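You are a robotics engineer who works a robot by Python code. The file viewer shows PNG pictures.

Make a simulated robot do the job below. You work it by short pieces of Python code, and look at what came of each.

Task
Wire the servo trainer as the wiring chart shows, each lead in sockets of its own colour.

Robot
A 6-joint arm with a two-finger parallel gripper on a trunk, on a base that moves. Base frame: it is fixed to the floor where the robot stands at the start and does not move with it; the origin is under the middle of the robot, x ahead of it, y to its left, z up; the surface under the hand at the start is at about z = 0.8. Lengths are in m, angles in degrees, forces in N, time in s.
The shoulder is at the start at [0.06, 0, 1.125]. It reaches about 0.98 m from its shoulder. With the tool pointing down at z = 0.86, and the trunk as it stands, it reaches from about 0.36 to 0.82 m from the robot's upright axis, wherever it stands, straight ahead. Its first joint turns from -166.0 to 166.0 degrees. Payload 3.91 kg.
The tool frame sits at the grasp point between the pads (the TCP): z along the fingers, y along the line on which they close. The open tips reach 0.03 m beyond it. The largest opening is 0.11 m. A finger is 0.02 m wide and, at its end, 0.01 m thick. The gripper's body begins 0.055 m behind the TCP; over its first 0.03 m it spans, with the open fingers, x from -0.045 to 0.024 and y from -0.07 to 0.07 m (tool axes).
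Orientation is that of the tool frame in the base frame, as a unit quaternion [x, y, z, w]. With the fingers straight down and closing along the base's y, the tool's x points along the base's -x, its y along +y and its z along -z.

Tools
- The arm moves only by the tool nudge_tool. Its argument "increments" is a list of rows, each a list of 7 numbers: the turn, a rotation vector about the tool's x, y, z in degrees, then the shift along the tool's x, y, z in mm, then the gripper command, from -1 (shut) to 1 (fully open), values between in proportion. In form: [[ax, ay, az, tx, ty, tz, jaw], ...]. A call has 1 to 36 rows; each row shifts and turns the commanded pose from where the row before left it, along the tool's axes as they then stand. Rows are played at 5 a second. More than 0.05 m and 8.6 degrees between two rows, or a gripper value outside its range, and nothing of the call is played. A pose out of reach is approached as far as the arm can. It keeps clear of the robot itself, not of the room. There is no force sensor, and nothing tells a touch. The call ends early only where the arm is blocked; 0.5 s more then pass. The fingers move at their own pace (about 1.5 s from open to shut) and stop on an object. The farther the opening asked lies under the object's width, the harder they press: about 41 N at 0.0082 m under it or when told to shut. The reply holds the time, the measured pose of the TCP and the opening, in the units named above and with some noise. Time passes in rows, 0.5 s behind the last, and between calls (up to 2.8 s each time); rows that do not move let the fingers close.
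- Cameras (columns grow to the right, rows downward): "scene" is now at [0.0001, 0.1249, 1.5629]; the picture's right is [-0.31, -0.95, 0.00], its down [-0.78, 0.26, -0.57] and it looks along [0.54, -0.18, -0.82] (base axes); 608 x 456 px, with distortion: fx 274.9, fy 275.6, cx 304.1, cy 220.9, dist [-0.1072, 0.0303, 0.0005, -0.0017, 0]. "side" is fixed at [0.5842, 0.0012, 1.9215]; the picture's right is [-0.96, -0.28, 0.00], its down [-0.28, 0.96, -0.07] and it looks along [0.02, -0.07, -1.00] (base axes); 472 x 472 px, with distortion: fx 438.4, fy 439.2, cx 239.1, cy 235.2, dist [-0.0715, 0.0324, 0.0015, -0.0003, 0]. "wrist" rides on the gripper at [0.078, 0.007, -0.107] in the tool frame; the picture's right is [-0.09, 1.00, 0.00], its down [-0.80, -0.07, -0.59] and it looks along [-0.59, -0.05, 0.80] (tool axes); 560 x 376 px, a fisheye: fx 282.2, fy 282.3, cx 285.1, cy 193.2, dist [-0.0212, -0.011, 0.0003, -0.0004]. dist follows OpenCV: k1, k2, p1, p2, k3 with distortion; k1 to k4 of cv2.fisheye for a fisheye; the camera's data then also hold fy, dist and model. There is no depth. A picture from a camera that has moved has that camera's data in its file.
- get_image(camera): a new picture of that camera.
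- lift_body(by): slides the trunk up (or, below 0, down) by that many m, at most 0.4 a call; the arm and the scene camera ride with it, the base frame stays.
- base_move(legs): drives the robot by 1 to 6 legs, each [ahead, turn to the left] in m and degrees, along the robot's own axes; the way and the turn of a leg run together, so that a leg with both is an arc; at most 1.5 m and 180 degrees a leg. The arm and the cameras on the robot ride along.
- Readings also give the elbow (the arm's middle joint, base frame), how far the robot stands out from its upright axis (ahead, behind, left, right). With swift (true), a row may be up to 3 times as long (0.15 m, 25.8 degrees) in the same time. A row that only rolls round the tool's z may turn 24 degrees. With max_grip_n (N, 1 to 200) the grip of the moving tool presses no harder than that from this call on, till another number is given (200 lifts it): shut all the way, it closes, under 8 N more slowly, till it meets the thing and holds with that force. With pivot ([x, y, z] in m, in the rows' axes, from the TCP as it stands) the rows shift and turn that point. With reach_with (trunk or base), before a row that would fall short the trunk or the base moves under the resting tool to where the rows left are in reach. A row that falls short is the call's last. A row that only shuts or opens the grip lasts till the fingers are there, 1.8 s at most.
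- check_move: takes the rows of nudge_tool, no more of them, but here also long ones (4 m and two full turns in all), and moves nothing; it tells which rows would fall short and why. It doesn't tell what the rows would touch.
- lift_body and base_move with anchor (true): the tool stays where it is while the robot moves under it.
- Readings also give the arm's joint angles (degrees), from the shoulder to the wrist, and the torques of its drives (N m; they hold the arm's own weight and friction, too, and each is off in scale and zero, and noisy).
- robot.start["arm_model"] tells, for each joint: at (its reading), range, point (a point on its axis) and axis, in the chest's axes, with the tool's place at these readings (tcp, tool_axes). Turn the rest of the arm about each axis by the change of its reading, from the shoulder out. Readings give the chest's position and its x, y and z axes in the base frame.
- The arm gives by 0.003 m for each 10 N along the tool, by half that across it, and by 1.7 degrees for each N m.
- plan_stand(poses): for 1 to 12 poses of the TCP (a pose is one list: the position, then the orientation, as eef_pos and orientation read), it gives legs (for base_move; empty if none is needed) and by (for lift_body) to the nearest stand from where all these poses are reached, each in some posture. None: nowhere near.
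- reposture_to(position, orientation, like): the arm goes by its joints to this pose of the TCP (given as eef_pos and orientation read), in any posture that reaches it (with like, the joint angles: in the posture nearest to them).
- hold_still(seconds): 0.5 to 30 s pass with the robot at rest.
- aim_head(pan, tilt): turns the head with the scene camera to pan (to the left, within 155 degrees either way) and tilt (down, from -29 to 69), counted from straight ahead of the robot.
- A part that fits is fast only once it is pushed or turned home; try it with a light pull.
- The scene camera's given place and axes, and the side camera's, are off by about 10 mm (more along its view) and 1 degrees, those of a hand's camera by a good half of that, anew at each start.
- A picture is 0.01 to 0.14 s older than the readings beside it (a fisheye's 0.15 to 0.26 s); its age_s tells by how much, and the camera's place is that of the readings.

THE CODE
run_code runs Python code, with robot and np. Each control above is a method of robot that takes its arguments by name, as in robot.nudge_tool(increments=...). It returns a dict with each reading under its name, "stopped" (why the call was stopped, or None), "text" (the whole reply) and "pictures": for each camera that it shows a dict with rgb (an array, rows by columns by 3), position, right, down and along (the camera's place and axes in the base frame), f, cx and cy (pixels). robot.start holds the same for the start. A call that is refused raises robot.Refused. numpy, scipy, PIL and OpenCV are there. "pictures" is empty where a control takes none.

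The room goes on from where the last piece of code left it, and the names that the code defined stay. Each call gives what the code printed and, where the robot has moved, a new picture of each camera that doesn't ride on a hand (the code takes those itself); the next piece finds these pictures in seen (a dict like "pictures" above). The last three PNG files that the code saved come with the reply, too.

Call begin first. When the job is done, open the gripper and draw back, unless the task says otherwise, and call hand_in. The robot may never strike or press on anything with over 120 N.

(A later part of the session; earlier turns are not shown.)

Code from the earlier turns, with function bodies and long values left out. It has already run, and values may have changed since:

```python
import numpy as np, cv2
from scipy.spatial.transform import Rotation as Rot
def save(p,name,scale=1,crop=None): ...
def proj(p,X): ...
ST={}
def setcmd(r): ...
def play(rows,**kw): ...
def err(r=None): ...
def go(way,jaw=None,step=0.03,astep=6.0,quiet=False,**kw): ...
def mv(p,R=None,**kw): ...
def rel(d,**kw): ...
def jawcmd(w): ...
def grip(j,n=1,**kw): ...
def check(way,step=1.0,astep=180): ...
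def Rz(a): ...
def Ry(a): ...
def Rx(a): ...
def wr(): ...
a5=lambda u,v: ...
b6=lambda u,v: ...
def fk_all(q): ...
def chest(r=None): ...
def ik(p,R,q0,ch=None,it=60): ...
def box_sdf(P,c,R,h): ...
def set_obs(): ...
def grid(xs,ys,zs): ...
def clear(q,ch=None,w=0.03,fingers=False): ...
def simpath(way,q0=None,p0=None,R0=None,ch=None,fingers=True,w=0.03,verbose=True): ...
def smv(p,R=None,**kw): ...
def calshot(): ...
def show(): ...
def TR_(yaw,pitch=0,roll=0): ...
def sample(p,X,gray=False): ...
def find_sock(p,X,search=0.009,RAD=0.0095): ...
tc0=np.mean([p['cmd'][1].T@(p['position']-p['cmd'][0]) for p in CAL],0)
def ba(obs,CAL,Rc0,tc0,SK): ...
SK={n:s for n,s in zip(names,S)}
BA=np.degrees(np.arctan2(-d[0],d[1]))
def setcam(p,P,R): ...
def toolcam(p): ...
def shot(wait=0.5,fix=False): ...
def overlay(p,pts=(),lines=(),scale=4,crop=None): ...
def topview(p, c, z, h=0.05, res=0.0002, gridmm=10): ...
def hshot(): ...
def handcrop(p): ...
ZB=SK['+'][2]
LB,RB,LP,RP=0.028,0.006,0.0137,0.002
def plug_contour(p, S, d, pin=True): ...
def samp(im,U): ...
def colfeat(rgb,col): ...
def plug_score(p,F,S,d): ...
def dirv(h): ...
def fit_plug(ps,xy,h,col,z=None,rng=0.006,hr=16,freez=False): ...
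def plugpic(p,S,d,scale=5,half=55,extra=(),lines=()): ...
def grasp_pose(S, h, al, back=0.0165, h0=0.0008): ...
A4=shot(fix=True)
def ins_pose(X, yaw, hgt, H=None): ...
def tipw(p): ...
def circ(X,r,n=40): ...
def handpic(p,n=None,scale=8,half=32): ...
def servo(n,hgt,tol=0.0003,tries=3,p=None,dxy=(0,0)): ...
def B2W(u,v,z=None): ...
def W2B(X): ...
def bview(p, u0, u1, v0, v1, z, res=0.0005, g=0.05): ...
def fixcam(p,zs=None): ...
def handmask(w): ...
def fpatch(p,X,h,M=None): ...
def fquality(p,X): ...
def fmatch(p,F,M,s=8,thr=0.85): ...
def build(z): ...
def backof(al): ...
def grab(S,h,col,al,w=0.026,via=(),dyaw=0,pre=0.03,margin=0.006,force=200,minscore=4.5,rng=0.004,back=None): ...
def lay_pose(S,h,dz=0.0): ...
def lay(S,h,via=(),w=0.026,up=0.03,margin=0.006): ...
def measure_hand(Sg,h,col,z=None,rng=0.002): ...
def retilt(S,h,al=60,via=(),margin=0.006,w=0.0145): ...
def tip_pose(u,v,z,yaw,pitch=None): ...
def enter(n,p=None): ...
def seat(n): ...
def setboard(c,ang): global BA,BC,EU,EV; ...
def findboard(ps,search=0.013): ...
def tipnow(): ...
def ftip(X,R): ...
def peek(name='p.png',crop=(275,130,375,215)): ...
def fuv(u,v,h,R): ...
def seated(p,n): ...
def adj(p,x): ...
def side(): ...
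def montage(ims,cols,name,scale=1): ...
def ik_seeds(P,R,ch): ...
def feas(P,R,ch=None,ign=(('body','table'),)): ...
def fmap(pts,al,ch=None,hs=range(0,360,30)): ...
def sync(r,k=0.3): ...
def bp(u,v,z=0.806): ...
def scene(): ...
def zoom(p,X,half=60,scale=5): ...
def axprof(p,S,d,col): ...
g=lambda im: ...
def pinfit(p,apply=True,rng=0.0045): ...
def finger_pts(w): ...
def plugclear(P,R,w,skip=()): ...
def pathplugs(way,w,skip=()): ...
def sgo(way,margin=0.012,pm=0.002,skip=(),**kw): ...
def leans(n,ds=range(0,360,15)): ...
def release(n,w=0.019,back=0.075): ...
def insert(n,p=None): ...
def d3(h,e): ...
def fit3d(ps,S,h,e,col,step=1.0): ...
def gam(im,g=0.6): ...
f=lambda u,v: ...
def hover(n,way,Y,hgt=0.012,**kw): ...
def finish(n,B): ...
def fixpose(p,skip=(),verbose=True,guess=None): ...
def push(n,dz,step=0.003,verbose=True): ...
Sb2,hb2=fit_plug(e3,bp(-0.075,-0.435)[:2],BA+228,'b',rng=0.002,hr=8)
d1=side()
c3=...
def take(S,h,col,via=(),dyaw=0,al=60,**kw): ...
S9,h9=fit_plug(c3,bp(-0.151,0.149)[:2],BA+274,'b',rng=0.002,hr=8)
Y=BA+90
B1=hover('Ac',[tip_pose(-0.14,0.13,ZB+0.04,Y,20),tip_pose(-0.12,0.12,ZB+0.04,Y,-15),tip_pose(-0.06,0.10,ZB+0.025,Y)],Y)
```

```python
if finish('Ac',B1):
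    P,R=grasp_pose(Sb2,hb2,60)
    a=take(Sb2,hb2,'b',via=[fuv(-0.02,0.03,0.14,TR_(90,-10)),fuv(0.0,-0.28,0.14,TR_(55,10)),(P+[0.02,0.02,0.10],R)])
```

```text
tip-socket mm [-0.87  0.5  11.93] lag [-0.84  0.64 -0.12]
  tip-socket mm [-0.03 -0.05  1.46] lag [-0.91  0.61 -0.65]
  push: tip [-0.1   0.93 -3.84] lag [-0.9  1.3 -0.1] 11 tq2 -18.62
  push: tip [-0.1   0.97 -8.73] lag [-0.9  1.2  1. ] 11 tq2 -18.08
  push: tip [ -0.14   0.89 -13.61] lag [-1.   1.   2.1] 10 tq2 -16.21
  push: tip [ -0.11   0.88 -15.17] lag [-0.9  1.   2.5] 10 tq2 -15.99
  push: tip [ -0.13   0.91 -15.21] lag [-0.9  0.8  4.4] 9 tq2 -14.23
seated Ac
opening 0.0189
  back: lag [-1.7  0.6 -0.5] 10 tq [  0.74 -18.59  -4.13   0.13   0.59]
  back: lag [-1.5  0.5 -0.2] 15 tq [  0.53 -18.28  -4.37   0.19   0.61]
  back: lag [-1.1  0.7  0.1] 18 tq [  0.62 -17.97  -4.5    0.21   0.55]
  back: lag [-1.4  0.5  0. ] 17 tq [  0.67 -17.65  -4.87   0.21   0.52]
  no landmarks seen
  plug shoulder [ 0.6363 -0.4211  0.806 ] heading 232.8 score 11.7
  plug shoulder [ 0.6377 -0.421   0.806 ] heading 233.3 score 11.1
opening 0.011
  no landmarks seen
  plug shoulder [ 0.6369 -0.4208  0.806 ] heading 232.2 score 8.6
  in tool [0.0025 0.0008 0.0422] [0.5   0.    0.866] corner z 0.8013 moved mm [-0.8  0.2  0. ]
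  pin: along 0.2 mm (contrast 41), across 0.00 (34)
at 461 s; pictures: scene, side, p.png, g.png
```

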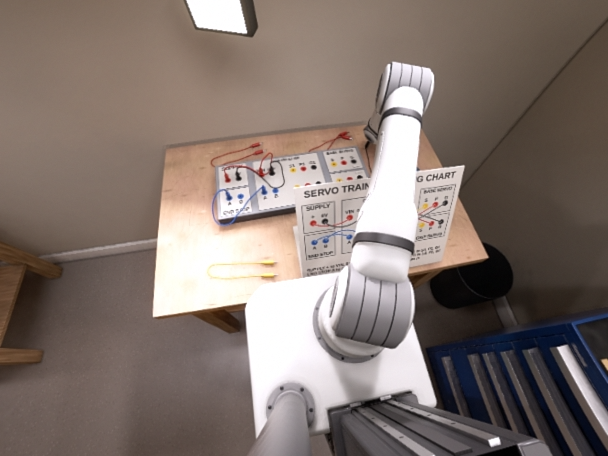

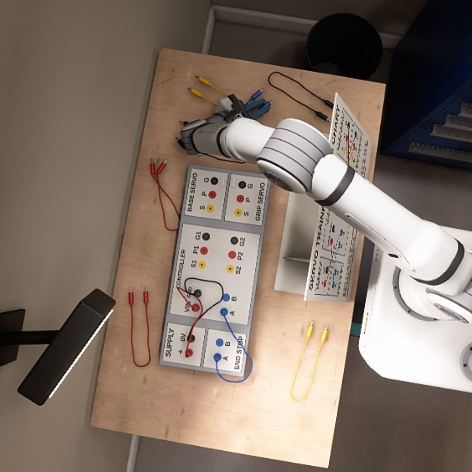

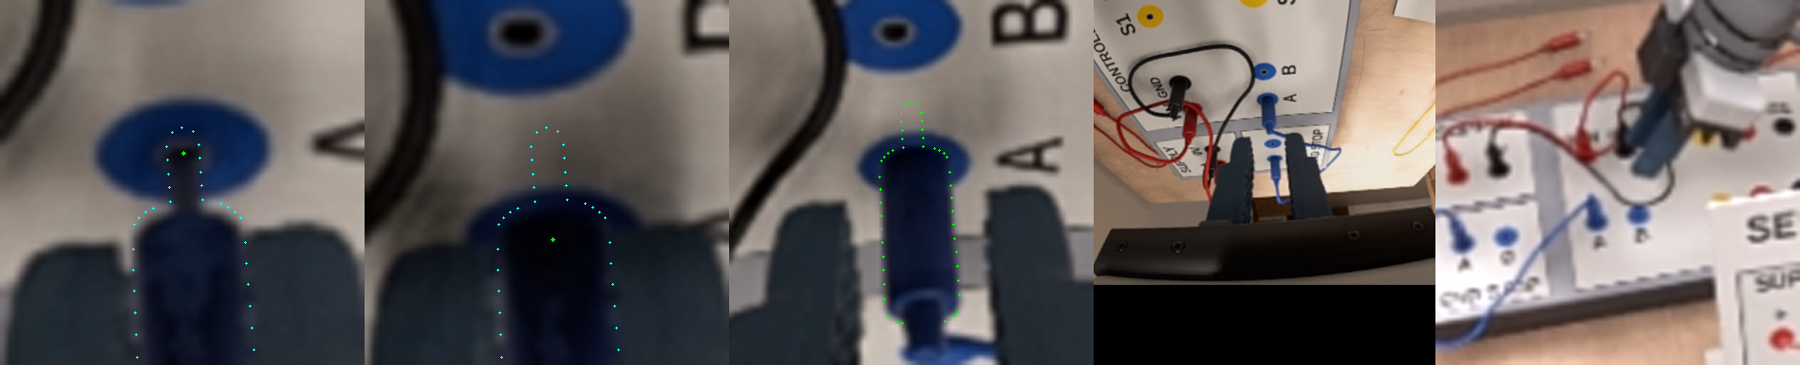

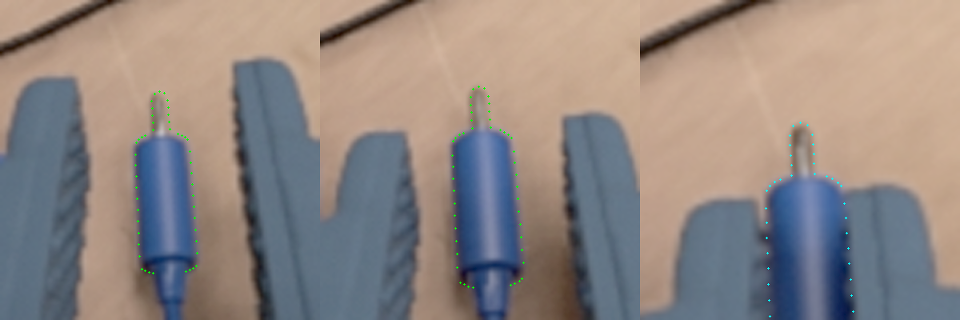

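```python
def fixH(a,cz=None):
    e=np.array(a['r']['eef_pos'])-a['cmd'][0]; eg=a['given'][0]-(a['cmd'][0]+a['cmd'][1]@tc0)
    c=(a['P']+a['R']@[-0.01,0,0.03])[2]; print('  reading dz',round(e[2]*1000,1),'camera reading dz',round(eg[2]*1000,1),'corner',round(c,4))
    if cz is None: cz=max(0.8001,c+(e[2]+eg[2])/2)
    St,dt=ST['H']; ST['H']=(St+(c-cz)*(a['R'].T@[0,0,1.]),dt); pinfit(a); print('  H',ST['H'])
fixH(a)
rel([0,0,0.04],quiet=True)
sgo([tip_pose(-0.07,-0.42,ZB+0.12,50,35),tip_pose(-0.07,-0.42,ZB+0.25,40,20),tip_pose(-0.06,-0.41,ZB+0.39,30,5)],step=0.012,margin=0.008)
robot.hold_still(seconds=1.5)
s1=scene(); d1=side(); w1=shot()
montage([zoom(d1,bp(0.03,-0.38),80,3),cv2.resize(w1['rgb'][0:250,130:430],None,fx=2,fy=2,interpolation=cv2.INTER_CUBIC)],3,'p.png')
```

```text
reading dz 0.0 camera reading dz -0.4 corner 0.8013
  pin: along -0.1 mm (contrast 41), across 0.00 (34)
  H (array([0.0028, 0.0002, 0.0425]), array([0.5  , 0.   , 0.866]))
at [ 0.6583 -0.3865  1.2829] err mm [-1.5  1.6 -0.2] deg [0.12 0.14 0.15] open 0.011 q [37.8, 25.6, 0.0, 67.5, -4.4, 89.4, -61.6]
at 473 s; pictures: scene, side, p.png
```

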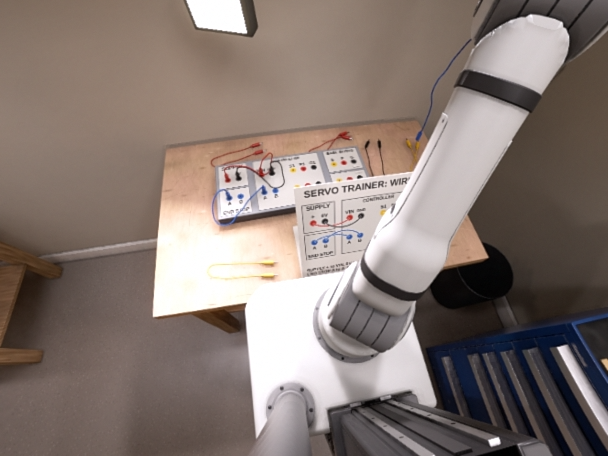

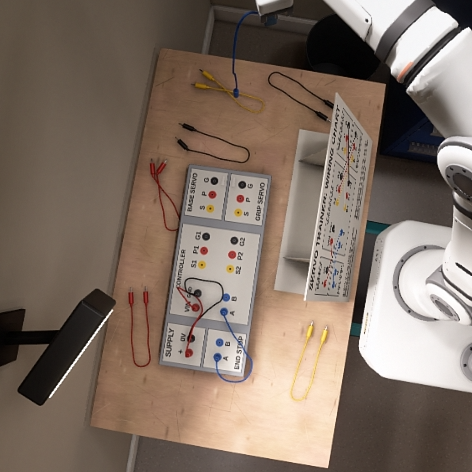

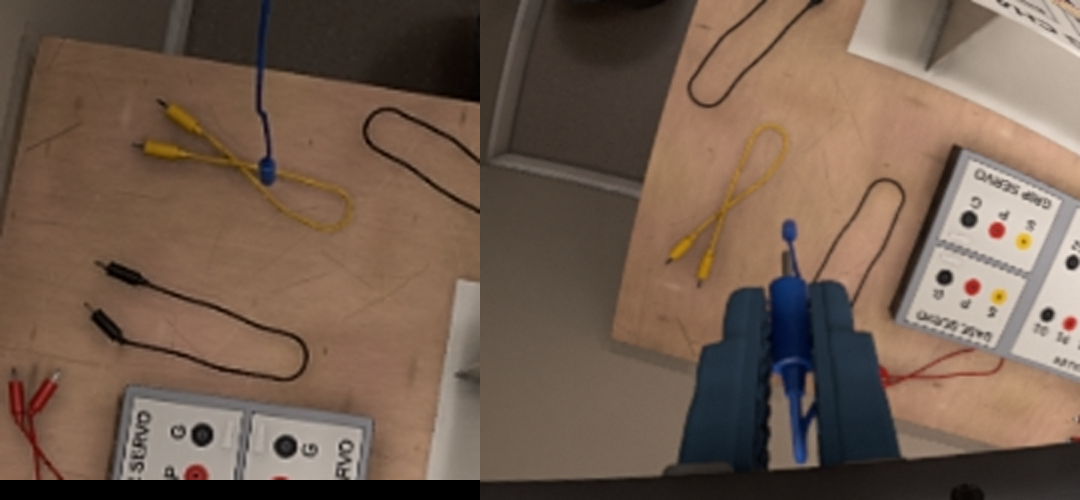

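```python
sgo([tip_pose(-0.04,-0.3,ZB+0.43,40,5),tip_pose(-0.06,-0.05,ZB+0.44,70,5),tip_pose(-0.12,0.10,ZB+0.44,98,0),tip_pose(-0.205,0.09,ZB+0.44,98,0)],step=0.02,astep=4,margin=0.008)
robot.hold_still(seconds=2.0)
sgo([tip_pose(-0.205,0.055,1.2,98,0),tip_pose(-0.205,0.05,1.125,98,0)],step=0.015,margin=0.008,quiet=True)
robot.hold_still(seconds=1.0)
sgo([tip_pose(-0.205,0.06,1.105,98,0),tip_pose(-0.205,0.12,1.06,98,0),tip_pose(-0.2,0.21,0.98,98,-10),tip_pose(-0.15,0.25,0.93,98,-25)],step=0.012,margin=0.008,quiet=True)
Y=BA+90
print(plugclear(*ins_pose(SK['Be'],Y,-0.014),0.02))
B1=hover('Be',[tip_pose(-0.06,0.2,ZB+0.08,Y),tip_pose(-0.035,0.182,ZB+0.06,Y)],Y)
```

```text
at [0.4274 0.0879 1.3339] err mm [-2.  -0.1 -0.3] deg [-0.05 -0.41  0.03] open 0.011 q [-27.5, -16.4, 0.0, 109.1, -0.1, 87.1, -64.2]
(0.0257, 'Ae')
at [0.586  0.1793 0.9042] err mm [-1.5 -0.2  0.5] deg [ 0.    0.02 -0.02] open 0.011 q [-13.8, 38.6, 0.0, 120.5, 66.4, 32.3, -139.2]
  fix 1 sockets 12 labels; dP [-1.74 -0.52 -0.02] dR [-0.03  0.13 -0.06] rms 0.08
  pin: along 0.0 mm (contrast 39), across 0.25 (15)
tip [-2.  -0.6 12. ] tq [0.7, -19.54, -0.93, -4.37, 0.2, 0.59, -0.05]
at 498 s; pictures: scene, side, p.png
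```

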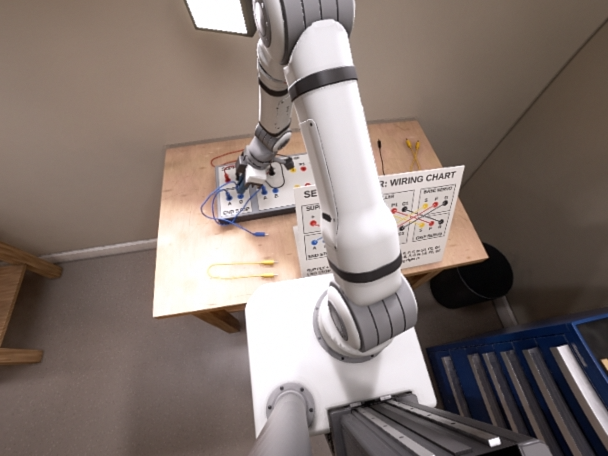

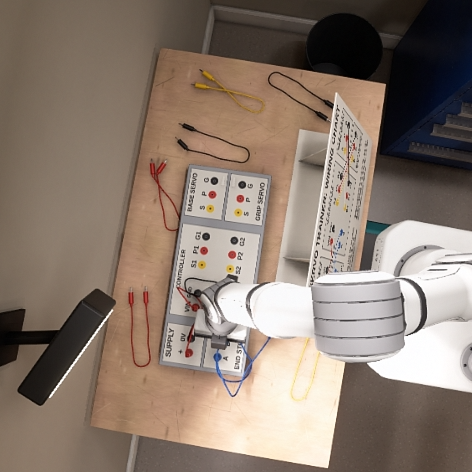

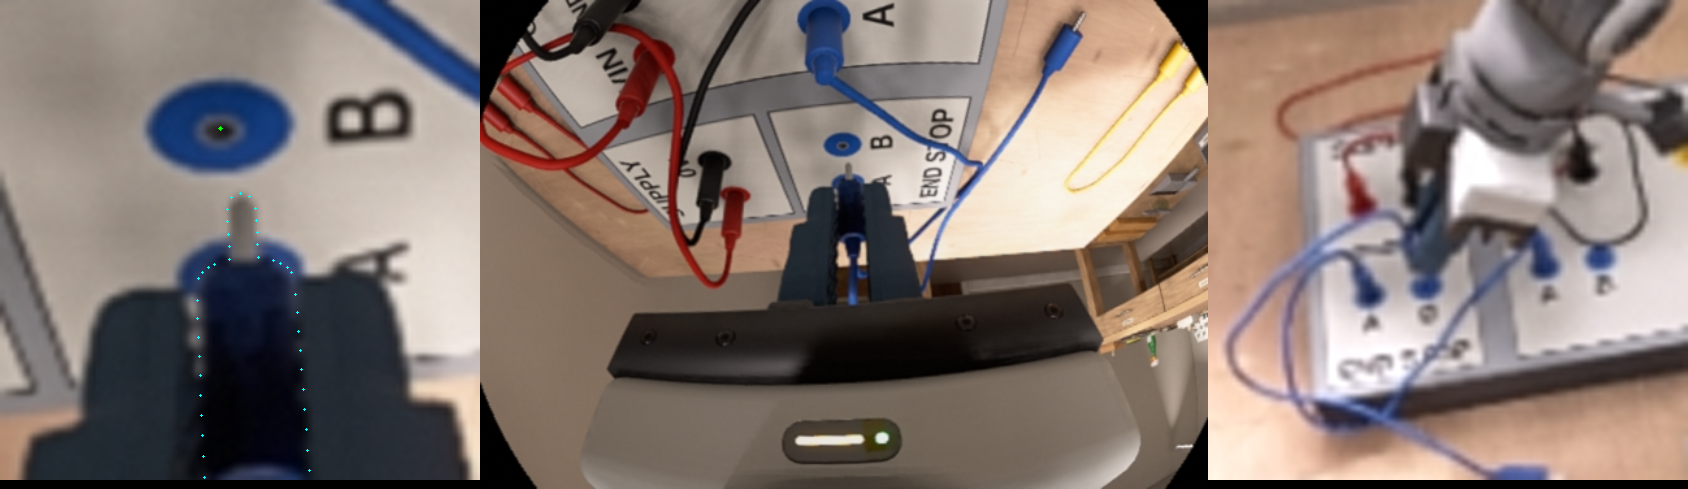

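```python
if finish('Be',B1):
    sgo([fuv(-0.1,0.15,0.13,TR_(98,0)),fuv(-0.18,0.17,0.07,TR_(98,20))])
    c3=shot(fix=True)
    save(bview(c3,-0.26,-0.1,0.07,0.23,0.806,0.0003,0.02),'a.png')
```

```text
tip-socket mm [-2.02 -0.57 12.04] lag [-1.74 -0.52 -0.02]
  tip-socket mm [0.54 0.79 1.68] lag [-1.21  0.28 -0.33]
  tip-socket mm [-0.37 -0.13  1.52] lag [-1.59  0.11 -0.83]
  push: tip [ 0.19 -0.01 -3.34] lag [-1.2  0.2  0.3] 12 tq2 -18.03
  push: tip [ 0.21 -0.05 -8.14] lag [-1.2  0.   1.5] 12 tq2 -16.5
  push: tip [  0.25  -0.09 -12.31] lag [-1.2 -0.1  3.3] 11 tq2 -15.69
  push: tip [  0.21  -0.02 -13.99] lag [-1.2 -0.1  3.6] 10 tq2 -15.21
  push: tip [  0.22  -0.02 -13.99] lag [-1.1 -0.2  5.5] 10 tq2 -13.28
seated Be
opening 0.0188
  back: lag [-2.2  0.2 -0.3] 10 tq [  0.66 -19.12  -4.1    0.15   0.57]
  back: lag [-2.2  0.2  0.2] 12 tq [  0.62 -19.02  -4.51   0.22   0.55]
  back: lag [-1.4 -0.3 -0.2] 13 tq [  0.56 -18.46  -4.95   0.2    0.54]
  back: lag [-1.9  0.   0.5] 16 tq [  0.58 -17.9   -5.04   0.23   0.52]
at [0.4391 0.1714 0.9383] err mm [-3.   0.1  0.3] deg [-0.06 -0.37  0.22] open 0.0188 q [-45.9, 28.6, 0.0, 128.8, -23.6, 39.0, -25.4]
  fix 2 sockets 14 labels; dP [-2.8   0.01  0.33] dR [-0.11 -0.31  0.04] rms 0.05
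at 516 s; pictures: scene, side, p.png, a.png
```

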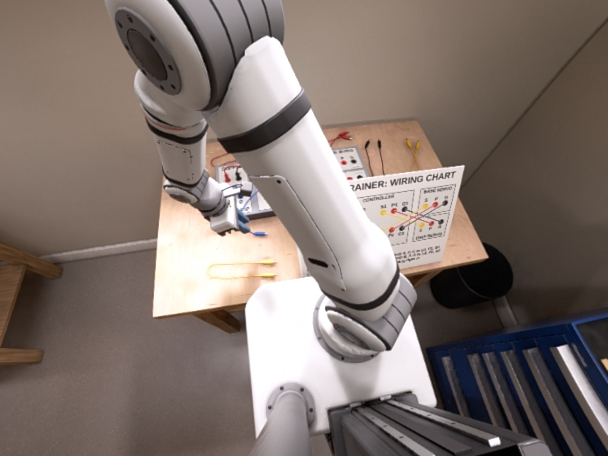

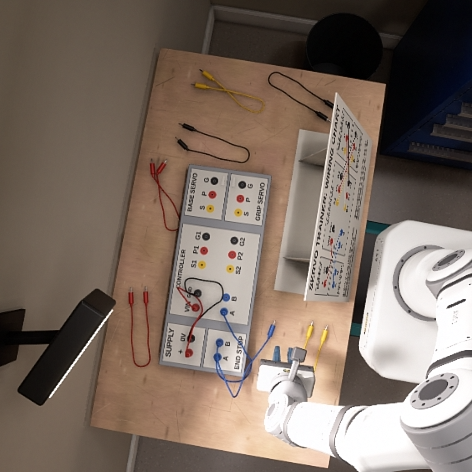

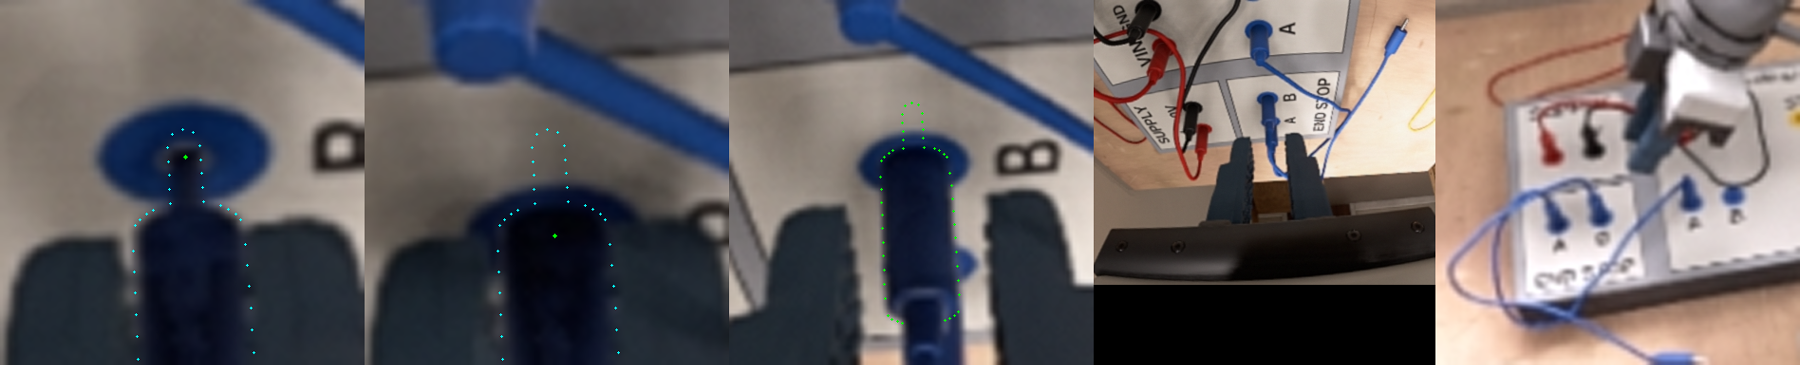

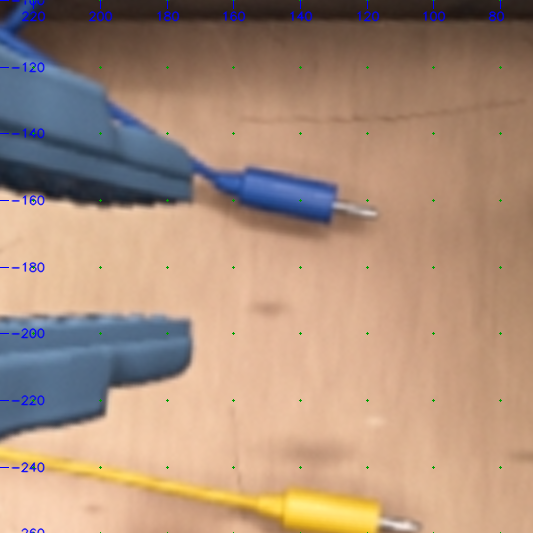

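```python
def vsync(p,k=0.7):
    if p.get('nob',0)>=8:
        dP=p['P']-p['cmd'][0]; dR=Rot.from_matrix(p['R']@p['cmd'][1].T).as_rotvec()
        ST['p']=ST['p']+k*dP; ST['R']=Rot.from_rotvec(0.5*k*dR).as_matrix()@ST['R']
vsync(c3)
S9,h9=fit_plug(c3,bp(-0.161,0.130)[:2],BA+259,'b',rng=0.002,hr=8)
a=take(S9,h9,'b',al=35)
a=retilt(bp(-0.168,0.128),BA+280,via=[(ST['p']+[0,0,0.006],ST['R'])],margin=0.003)
pinfit(a); montage([gam(ST['pics'][0]),gam(handpic(a,scale=4,half=50))],2,'g.png'); print(ST['H'])
```

```text
plug shoulder [0.468  0.1244 0.806 ] heading 266.5 score 12.7
  fix 6 sockets 8 labels; dP [ 1.04 -0.5  -1.72] dR [-0.23  0.02 -0.17] rms 0.1
  plug shoulder [0.4676 0.1245 0.806 ] heading 265.8 score 12.5
  plug shoulder [0.4678 0.1243 0.806 ] heading 267.1 score 11.8
opening 0.0107
  fix 3 sockets 5 labels; dP [ 0.21 -0.17 -1.15] dR [-0.19  0.05  0.06] rms 0.07
  plug shoulder [0.4684 0.1241 0.806 ] heading 268.1 score 7.1
  in tool [ 0.0079 -0.0001  0.0367] [0.8172 0.0001 0.5764] corner z 0.8012 moved mm [ 0.6 -0.3  0. ]
opening 0.0151
  plug shoulder [0.4618 0.1218 0.806 ] heading 289.7 score 10.3
opening 0.0111
  fix 4 sockets 10 labels; dP [ 0.3   0.16 -0.29] dR [-0.2  0.1  0.1] rms 0.09
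  plug shoulder [0.4614 0.122  0.806 ] heading 287.4 score 6.9
  in tool [0.0023 0.0003 0.0416] [ 0.4975 -0.0007  0.8674] corner z 0.8011 back 0.0162 moved mm [-0.1  0.4  0. ]
  pin: along 0.8 mm (contrast 41), across -0.15 (39)
(array([0.0028, 0.0003, 0.0425]), array([0.4975, 0.    , 0.8674]))
at 527 s; pictures: scene, side, g.png
```

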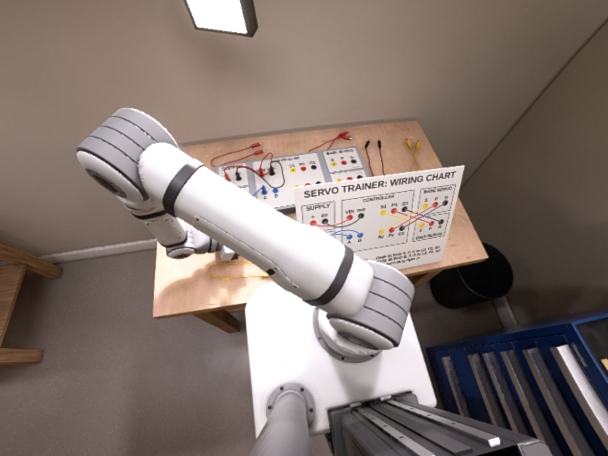

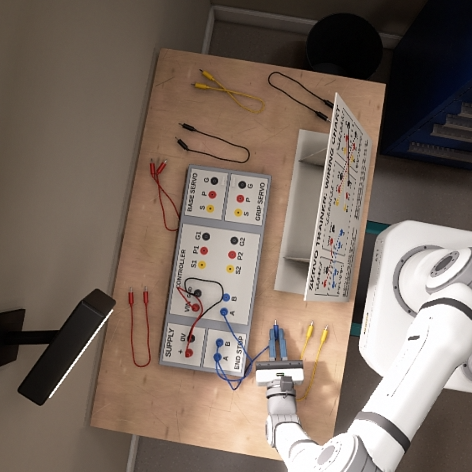

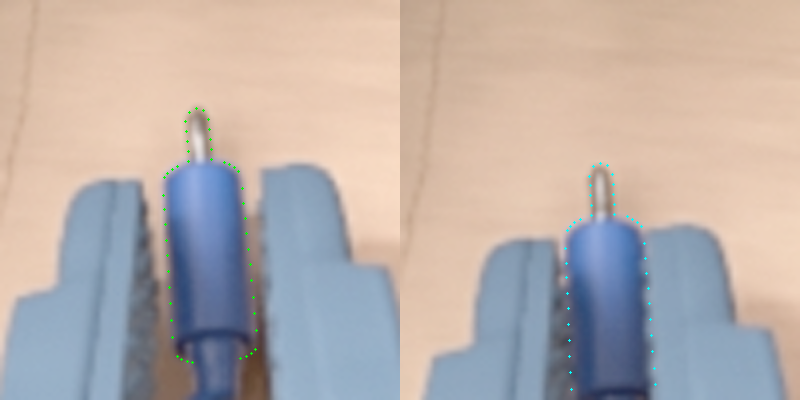

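```python
rel([0,0,0.04],quiet=True)
Y=BA+90
B1=hover('Bc',[tip_pose(-0.14,0.125,ZB+0.05,Y,20),tip_pose(-0.10,0.11,ZB+0.06,Y,-15),tip_pose(-0.06,0.07,ZB+0.025,Y)],Y)
```

```text
at [0.6048 0.0713 0.9028] err mm [ 1.1  0.4 -0.9] deg [-0.17  0.08 -0.25] open 0.0111 q [0.2, 38.3, 0.0, 121.6, 57.5, 36.0, -144.1]
  fix 3 sockets 11 labels; dP [ 0.49  0.89 -1.25] dR [-0.09  0.14 -0.15] rms 0.21
  pin: along -0.3 mm (contrast 36), across 0.00 (12)
tip [ 0.5  0.8 10.6] tq [0.72, -19.18, -0.87, -4.03, 0.16, 0.55, -0.05]
at 533 s; pictures: scene, side, p.png
```

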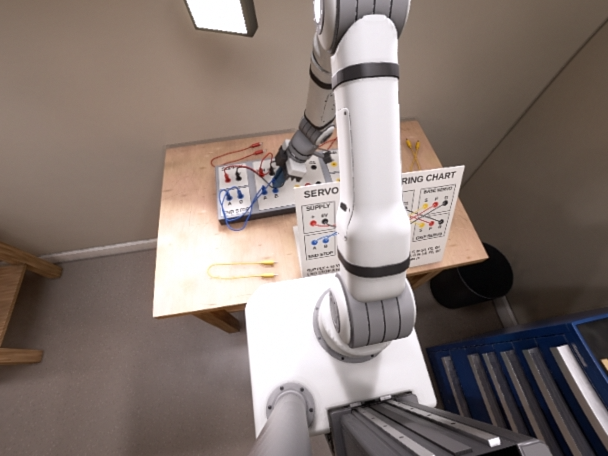

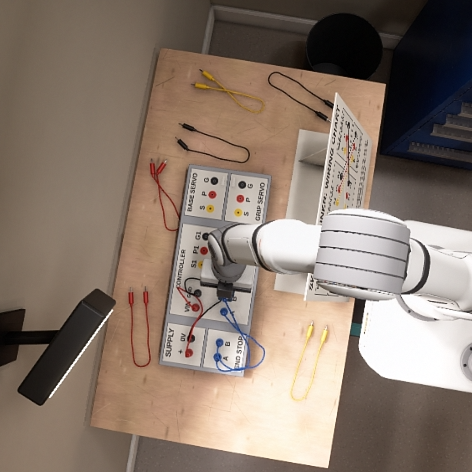

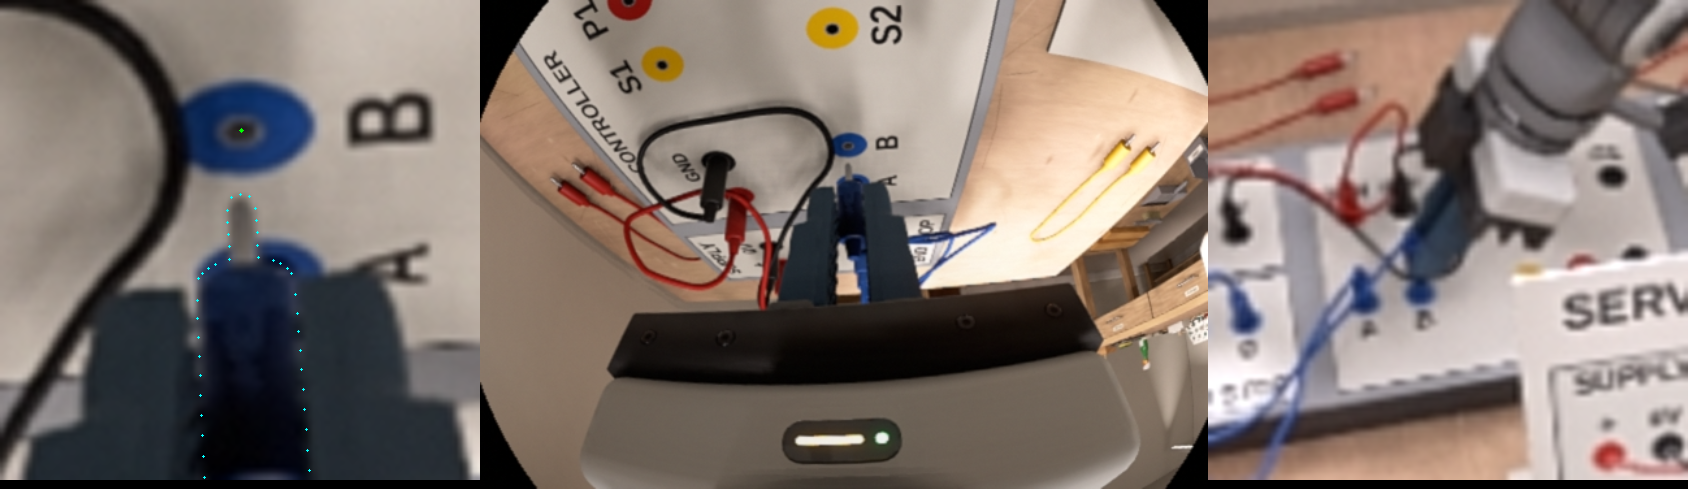

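```python
if finish('Bc',B1):
    sgo([fuv(-0.03,0.02,0.15,TR_(90,-10)),fuv(0.0,-0.12,0.15,TR_(20,0)),fuv(0.03,-0.33,0.14,TR_(0,0))])
    sd=side(); save(bview(sd,-0.36,0.27,-0.56,0.46,0.82,0.0007),'a.png')
```

```text
tip-socket mm [ 0.54  0.85 10.61] lag [ 0.49  0.89 -1.25]
  tip-socket mm [ 0.54 -0.62  1.71] lag [ 1.09  0.37 -1.51]
  tip-socket mm [-0.34  0.54  2.58] lag [ 0.72  0.86 -0.94]
  push: tip [-0.05  0.28 -3.88] lag [ 1.   0.6 -0.3] 12 tq2 -18.29
  push: tip [-0.11  0.21 -8.63] lag [0.9 0.2 0.8] 10 tq2 -16.59
  push: tip [ -0.09   0.2  -13.5 ] lag [0.9 0.1 1.9] 10 tq2 -15.56
  push: tip [ -0.07   0.25 -14.41] lag [1.1 0.  3. ] 10 tq2 -14.94
  push: tip [ -0.06   0.26 -14.43] lag [ 0.9 -0.2  4.9] 10 tq2 -12.49
seated Bc
opening 0.019
  back: lag [ 0.8  0.4 -0.9] 13 tq [  0.74 -18.76  -3.92   0.14   0.6 ]
  back: lag [ 0.2 -0.  -0.7] 16 tq [  0.79 -18.74  -4.23   0.15   0.58]
  back: lag [ 1.4 -0.  -0.5] 18 tq [  0.64 -18.19  -4.65   0.21   0.57]
  back: lag [ 0.7  0.2 -0.5] 18 tq [  0.76 -17.86  -5.07   0.17   0.58]
at [ 0.7252 -0.3023  1.0075] err mm [ 0.7  0.4 -2.3] deg [ 0.11  0.23 -0.  ] open 0.019 q [29.0, 38.4, 0.0, 90.2, -0.1, 51.7, -22.8]
at 553 s; pictures: scene, side, p.png, a.png
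```

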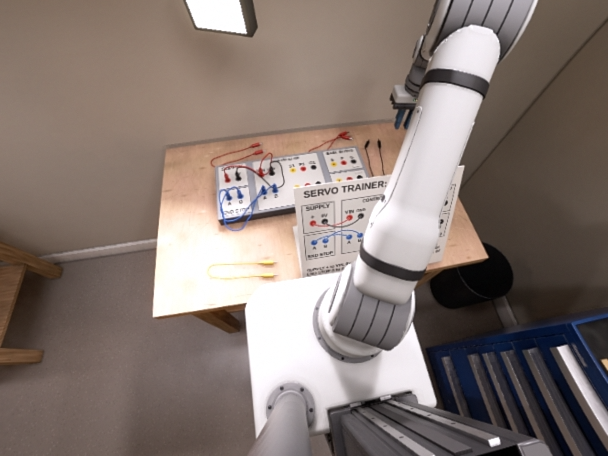

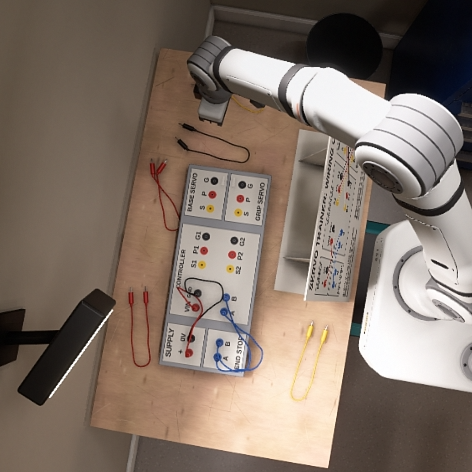

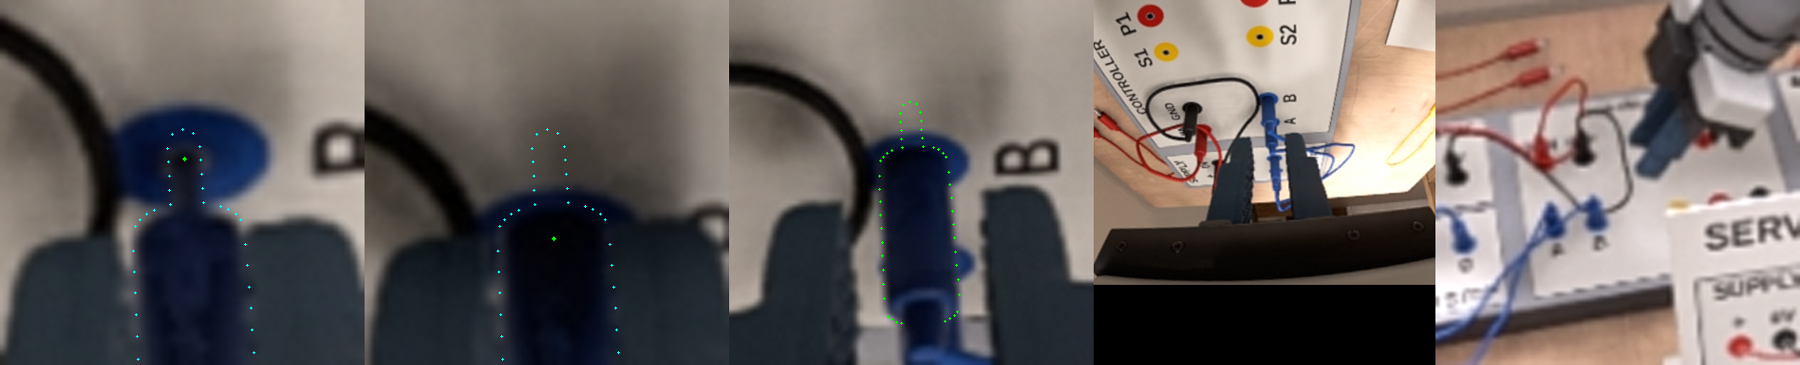

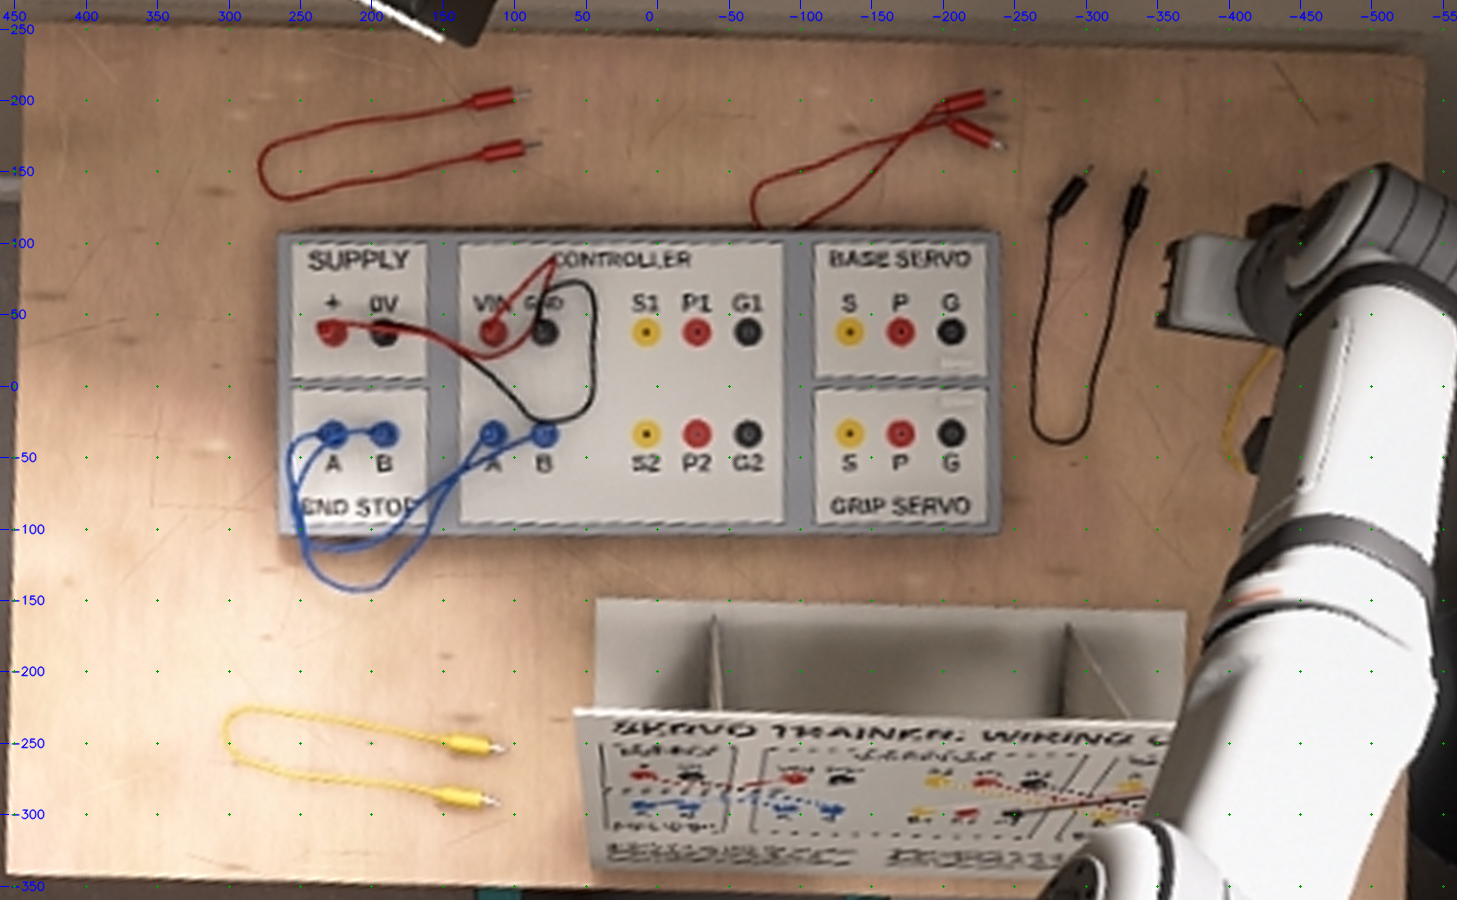

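```python
sgo([fuv(0.13,-0.31,0.06,TR_(0,0))],jaw=jawcmd(0.09))
e5=shot(fix=True); vsync(e5)
sgo([fuv(0.06,-0.27,0.06,TR_(-60,0)),fuv(0.0,-0.25,0.045,TR_(-82,35))])
e6=shot(fix=True)
montage([bview(e5,0.06,0.2,-0.38,-0.24,0.806,0.0003,0.02),gam(overlay(e6,lines=[np.array([B2W(s*0.013,-0.222,ZB),B2W(s*0.013,-0.195,ZB)]) for s in(-1,1)],scale=4,crop=(190,40,390,160)),1.3)],2,'p.png')
```

```text
at [ 0.8218 -0.2678  0.9285] err mm [ 1.3  0.5 -1.3] deg [-0.    0.23 -0.  ] open 0.0899 q [23.0, 55.1, 0.0, 71.4, -0.1, 53.9, -16.8]
  fix 0 sockets 9 labels; dP [ 0.67  0.03 -0.44] dR [-0.12 -0.06  0.01] rms 0.04
at [ 0.6865 -0.2455  0.9093] err mm [ 1.  -0.5 -0.1] deg [0.05 0.24 0.15] open 0.0899 q [35.1, 51.5, 0.0, 90.4, 30.5, 64.6, 33.4]
  fix 6 sockets 21 labels; dP [-0.41 -0.34 -1.21] dR [ 0.23  0.18 -0.04] rms 0.06
at 559 s; pictures: scene, side, p.png
```

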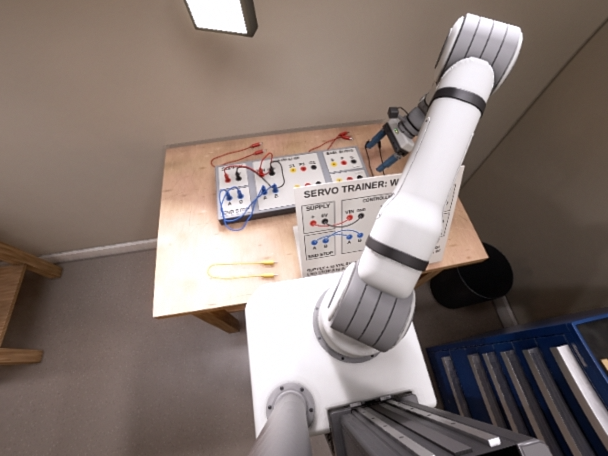

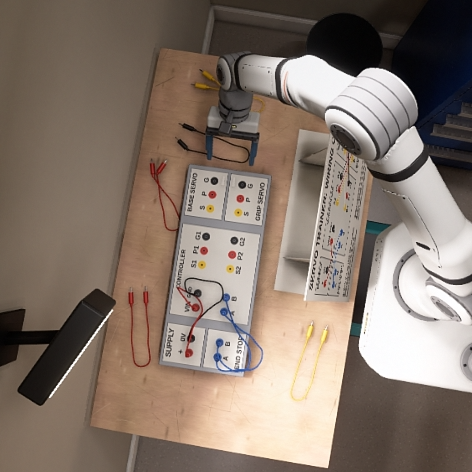

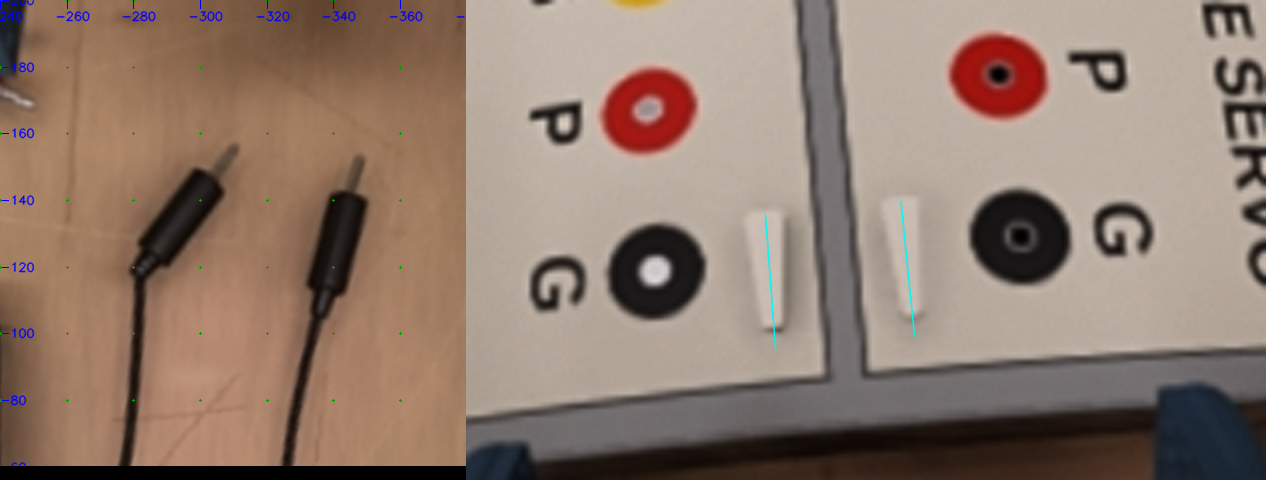

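```python
Sk1,hk1=fit_plug(e5,bp(0.142,-0.344)[:2],BA+349,'k',rng=0.002,hr=8)
Sk2,hk2=fit_plug(e5,bp(0.145,-0.302)[:2],BA+323,'k',rng=0.002,hr=8)
for dy in(0,8):
    for al in(60,55,20): print(dy,al,feas(*grasp_pose(Sk1,hk1+dy,al)))
print(feas(*grasp_pose(bp(0.06,-0.30),BA+65,60)))
leans('Gg',[60,75,90,105])
```

```text
plug shoulder [ 0.8357 -0.301   0.806 ] heading 353.5 score 12.1
  plug shoulder [ 0.8348 -0.2586  0.806 ] heading 330.8 score 11.7
0 60 ((0.02, 'body', 'board'), array([ 30.8004,  61.7856,   0.    , 106.1666, 159.0894,  48.6422,   4.9364]))
0 55 ((0.024, 'body', 'board'), array([ 30.3828,  60.0436,   0.    , 105.2758, 157.9045,  41.1822,   6.6774]))
0 20 ((0.05, 'body', 'board'), array([ 27.0766,  58.2922,   0.    ,  85.9395,  16.774 ,  17.0078, 150.4564]))
8 60 ((0.034, 'body', 'board'), array([ 34.013 ,  62.3444,   0.    , 103.884 , 145.4926,  48.2853,   8.9501]))
8 55 ((0.036, 'body', 'board'), array([ 33.3645,  60.6218,   0.    , 103.13  , 143.5347,  41.2503,  11.7034]))
8 20 ((0.055, 'body', 'board'), array([ 28.163 ,  58.6832,   0.    ,  84.9801,  24.0796,  19.4246, 135.0368]))
((0.033, 'fore', 'chart'), array([44.472 , 73.6569,  0.    , 69.7229, 55.4517, 77.8146, 34.548 ]))
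60 yaw -112 (0.064, 'cam', 'board') q [-41.  45. 146.] (0.1363, 'GND')
75 yaw -97 (0.064, 'cam', 'board') q [-53.  38. 145.] (0.128, 'Bc')
90 yaw -82 (0.064, 'cam', 'board') q [-68.  32. 146.] (0.1256, 'Bc')
105 yaw -67 (0.046, 'wrist', 'chart') q [-88.  27. 151.] (0.1236, 'Bc')
at 559 s; pictures: none, as the robot has not moved
```

```python
P,R=grasp_pose(Sk1,hk1+7,60)
via=[fuv(0.06,-0.32,0.07,TR_(-100,50)),fuv(0.11,-0.34,0.05,TR_(-140,58)),(P+[0,0,0.06],R)]
a=take(Sk1,hk1,'k',dyaw=7,via=via)
if a['nob']<5: fixH(a)
rel([0,0,0.04],quiet=True)
Y=BA-90
B1=hover('Gg',[tip_pose(0.08,-0.34,ZB+0.03,-140,55),tip_pose(0.02,-0.33,ZB+0.04,-100,40),tip_pose(-0.02,-0.29,ZB+0.04,-90,0),tip_pose(-0.035,-0.24,ZB+0.03,Y)],Y)
```

```text
fix 2 sockets 7 labels; dP [ 0.27  0.85 -0.85] dR [-0.17 -0.03 -0.16] rms 0.03
  plug shoulder [ 0.8355 -0.3003  0.806 ] heading 353.8 score 10.5
  plug shoulder [ 0.8352 -0.3     0.806 ] heading 354.6 score 10.1
opening 0.011
  fix 2 sockets 5 labels; dP [ 0.1   1.11 -1.72] dR [-0.06  0.05 -0.2 ] rms 0.03
  plug shoulder [ 0.835  -0.2982  0.806 ] heading 360.5 score 7.2
  in tool [0.0027 0.0001 0.0416] [ 0.5008 -0.0003  0.8656] corner z 0.8008 moved mm [-0.3  0.1  0. ]
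  pin: along 1.2 mm (contrast 29), across -0.50 (28)
at [ 0.6369 -0.1695  0.9036] err mm [-1.9 -0.4 -0.7] deg [-0.12  0.18  0.09] open 0.0109 q [5.2, 38.3, 0.0, 121.3, -64.0, 33.6, 141.1]
  fix 6 sockets 20 labels; dP [-0.62 -0.58 -1.05] dR [-0.03 -0.06  0.05] rms 0.06
  pin: along 0.0 mm (contrast 51), across 0.05 (32)
tip [-0.8 -0.7 10.9] tq [0.76, -19.05, -0.76, -4.35, -0.22, 0.56, -0.04]
at 576 s; pictures: scene, side, g.png, p.png
```

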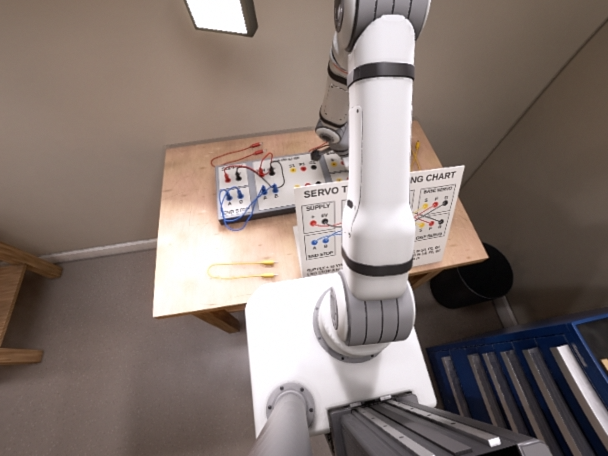

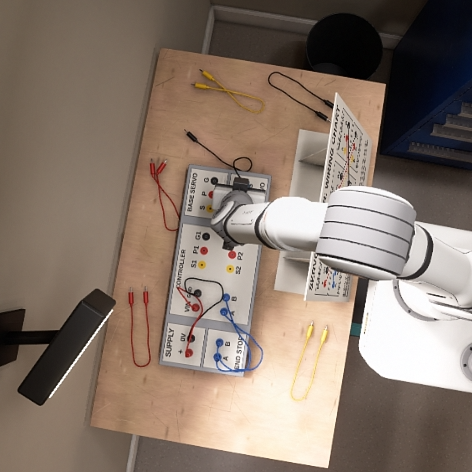

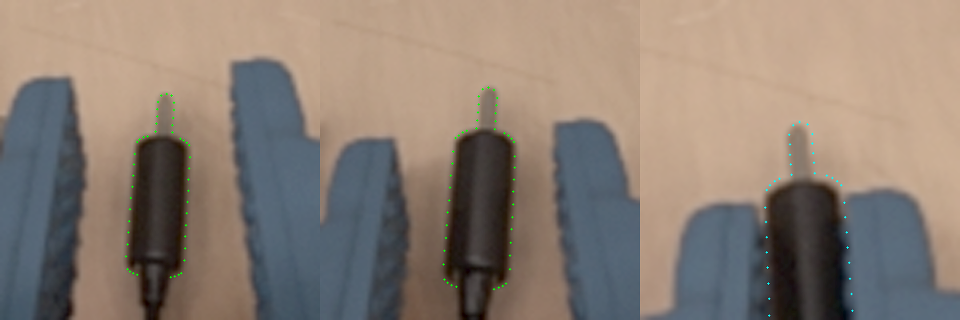

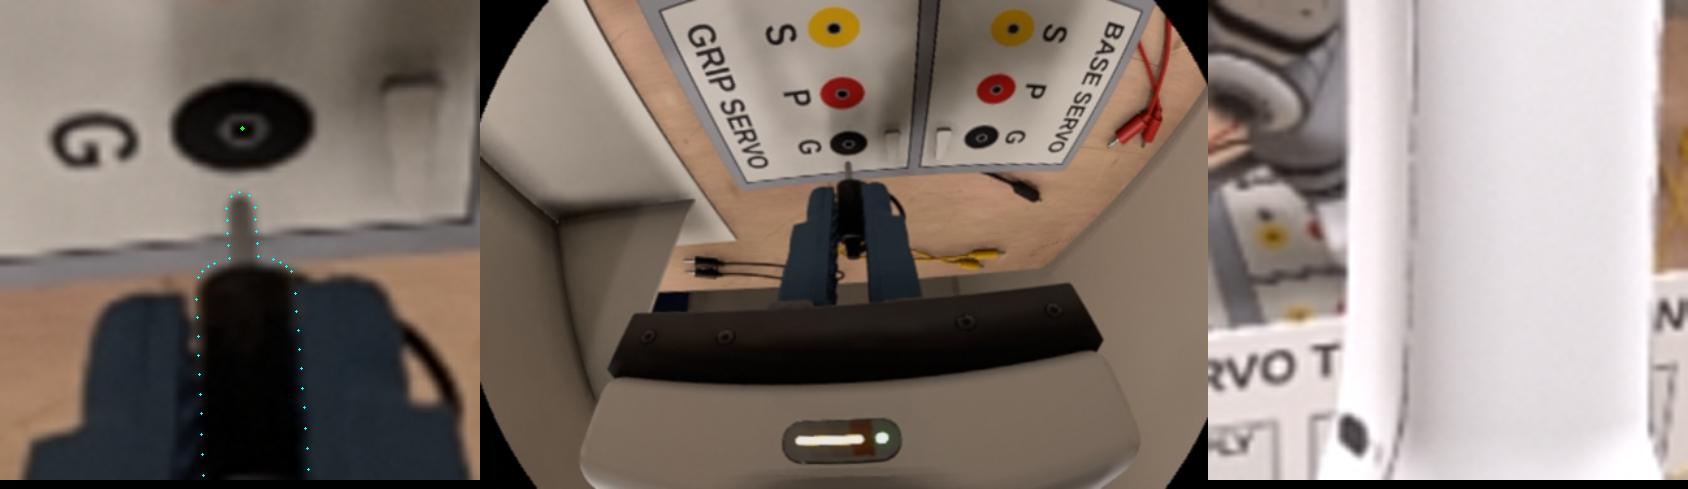

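```python
def rims(p,H=None):
    St,dt=H or ST['H']; ey=np.array([0,1.,0]); ex=np.cross(ey,dt); a_=np.linspace(0,2*np.pi,40)[:,None]
    ring=lambda s,r:St+s*dt+r*(np.cos(a_)*ex+np.sin(a_)*ey)
    t=toolcam(p); x0,y0,sc=255,95,8
    im=gam(overlay(t,scale=sc,crop=(x0,y0,x0+60,y0+115)),0.45)
    for X in(ring(0,RB),ring(-LB,RB),ring(-0.036,0.002),[St+LP*dt]):
        for u in (proj(t,np.array(X))-[x0,y0]+0.5)*sc-0.5: cv2.circle(im,(int(round(u[0])),int(round(u[1]))),1,(0,255,255),-1)
    return im
montage([rims(B1),rims(a),rims(A4,(np.array([0.0026,0.00025,0.0414]),np.array([0.497,0,0.868])))],3,'p.png')
```

```text
at 576 s; pictures: p.png
```

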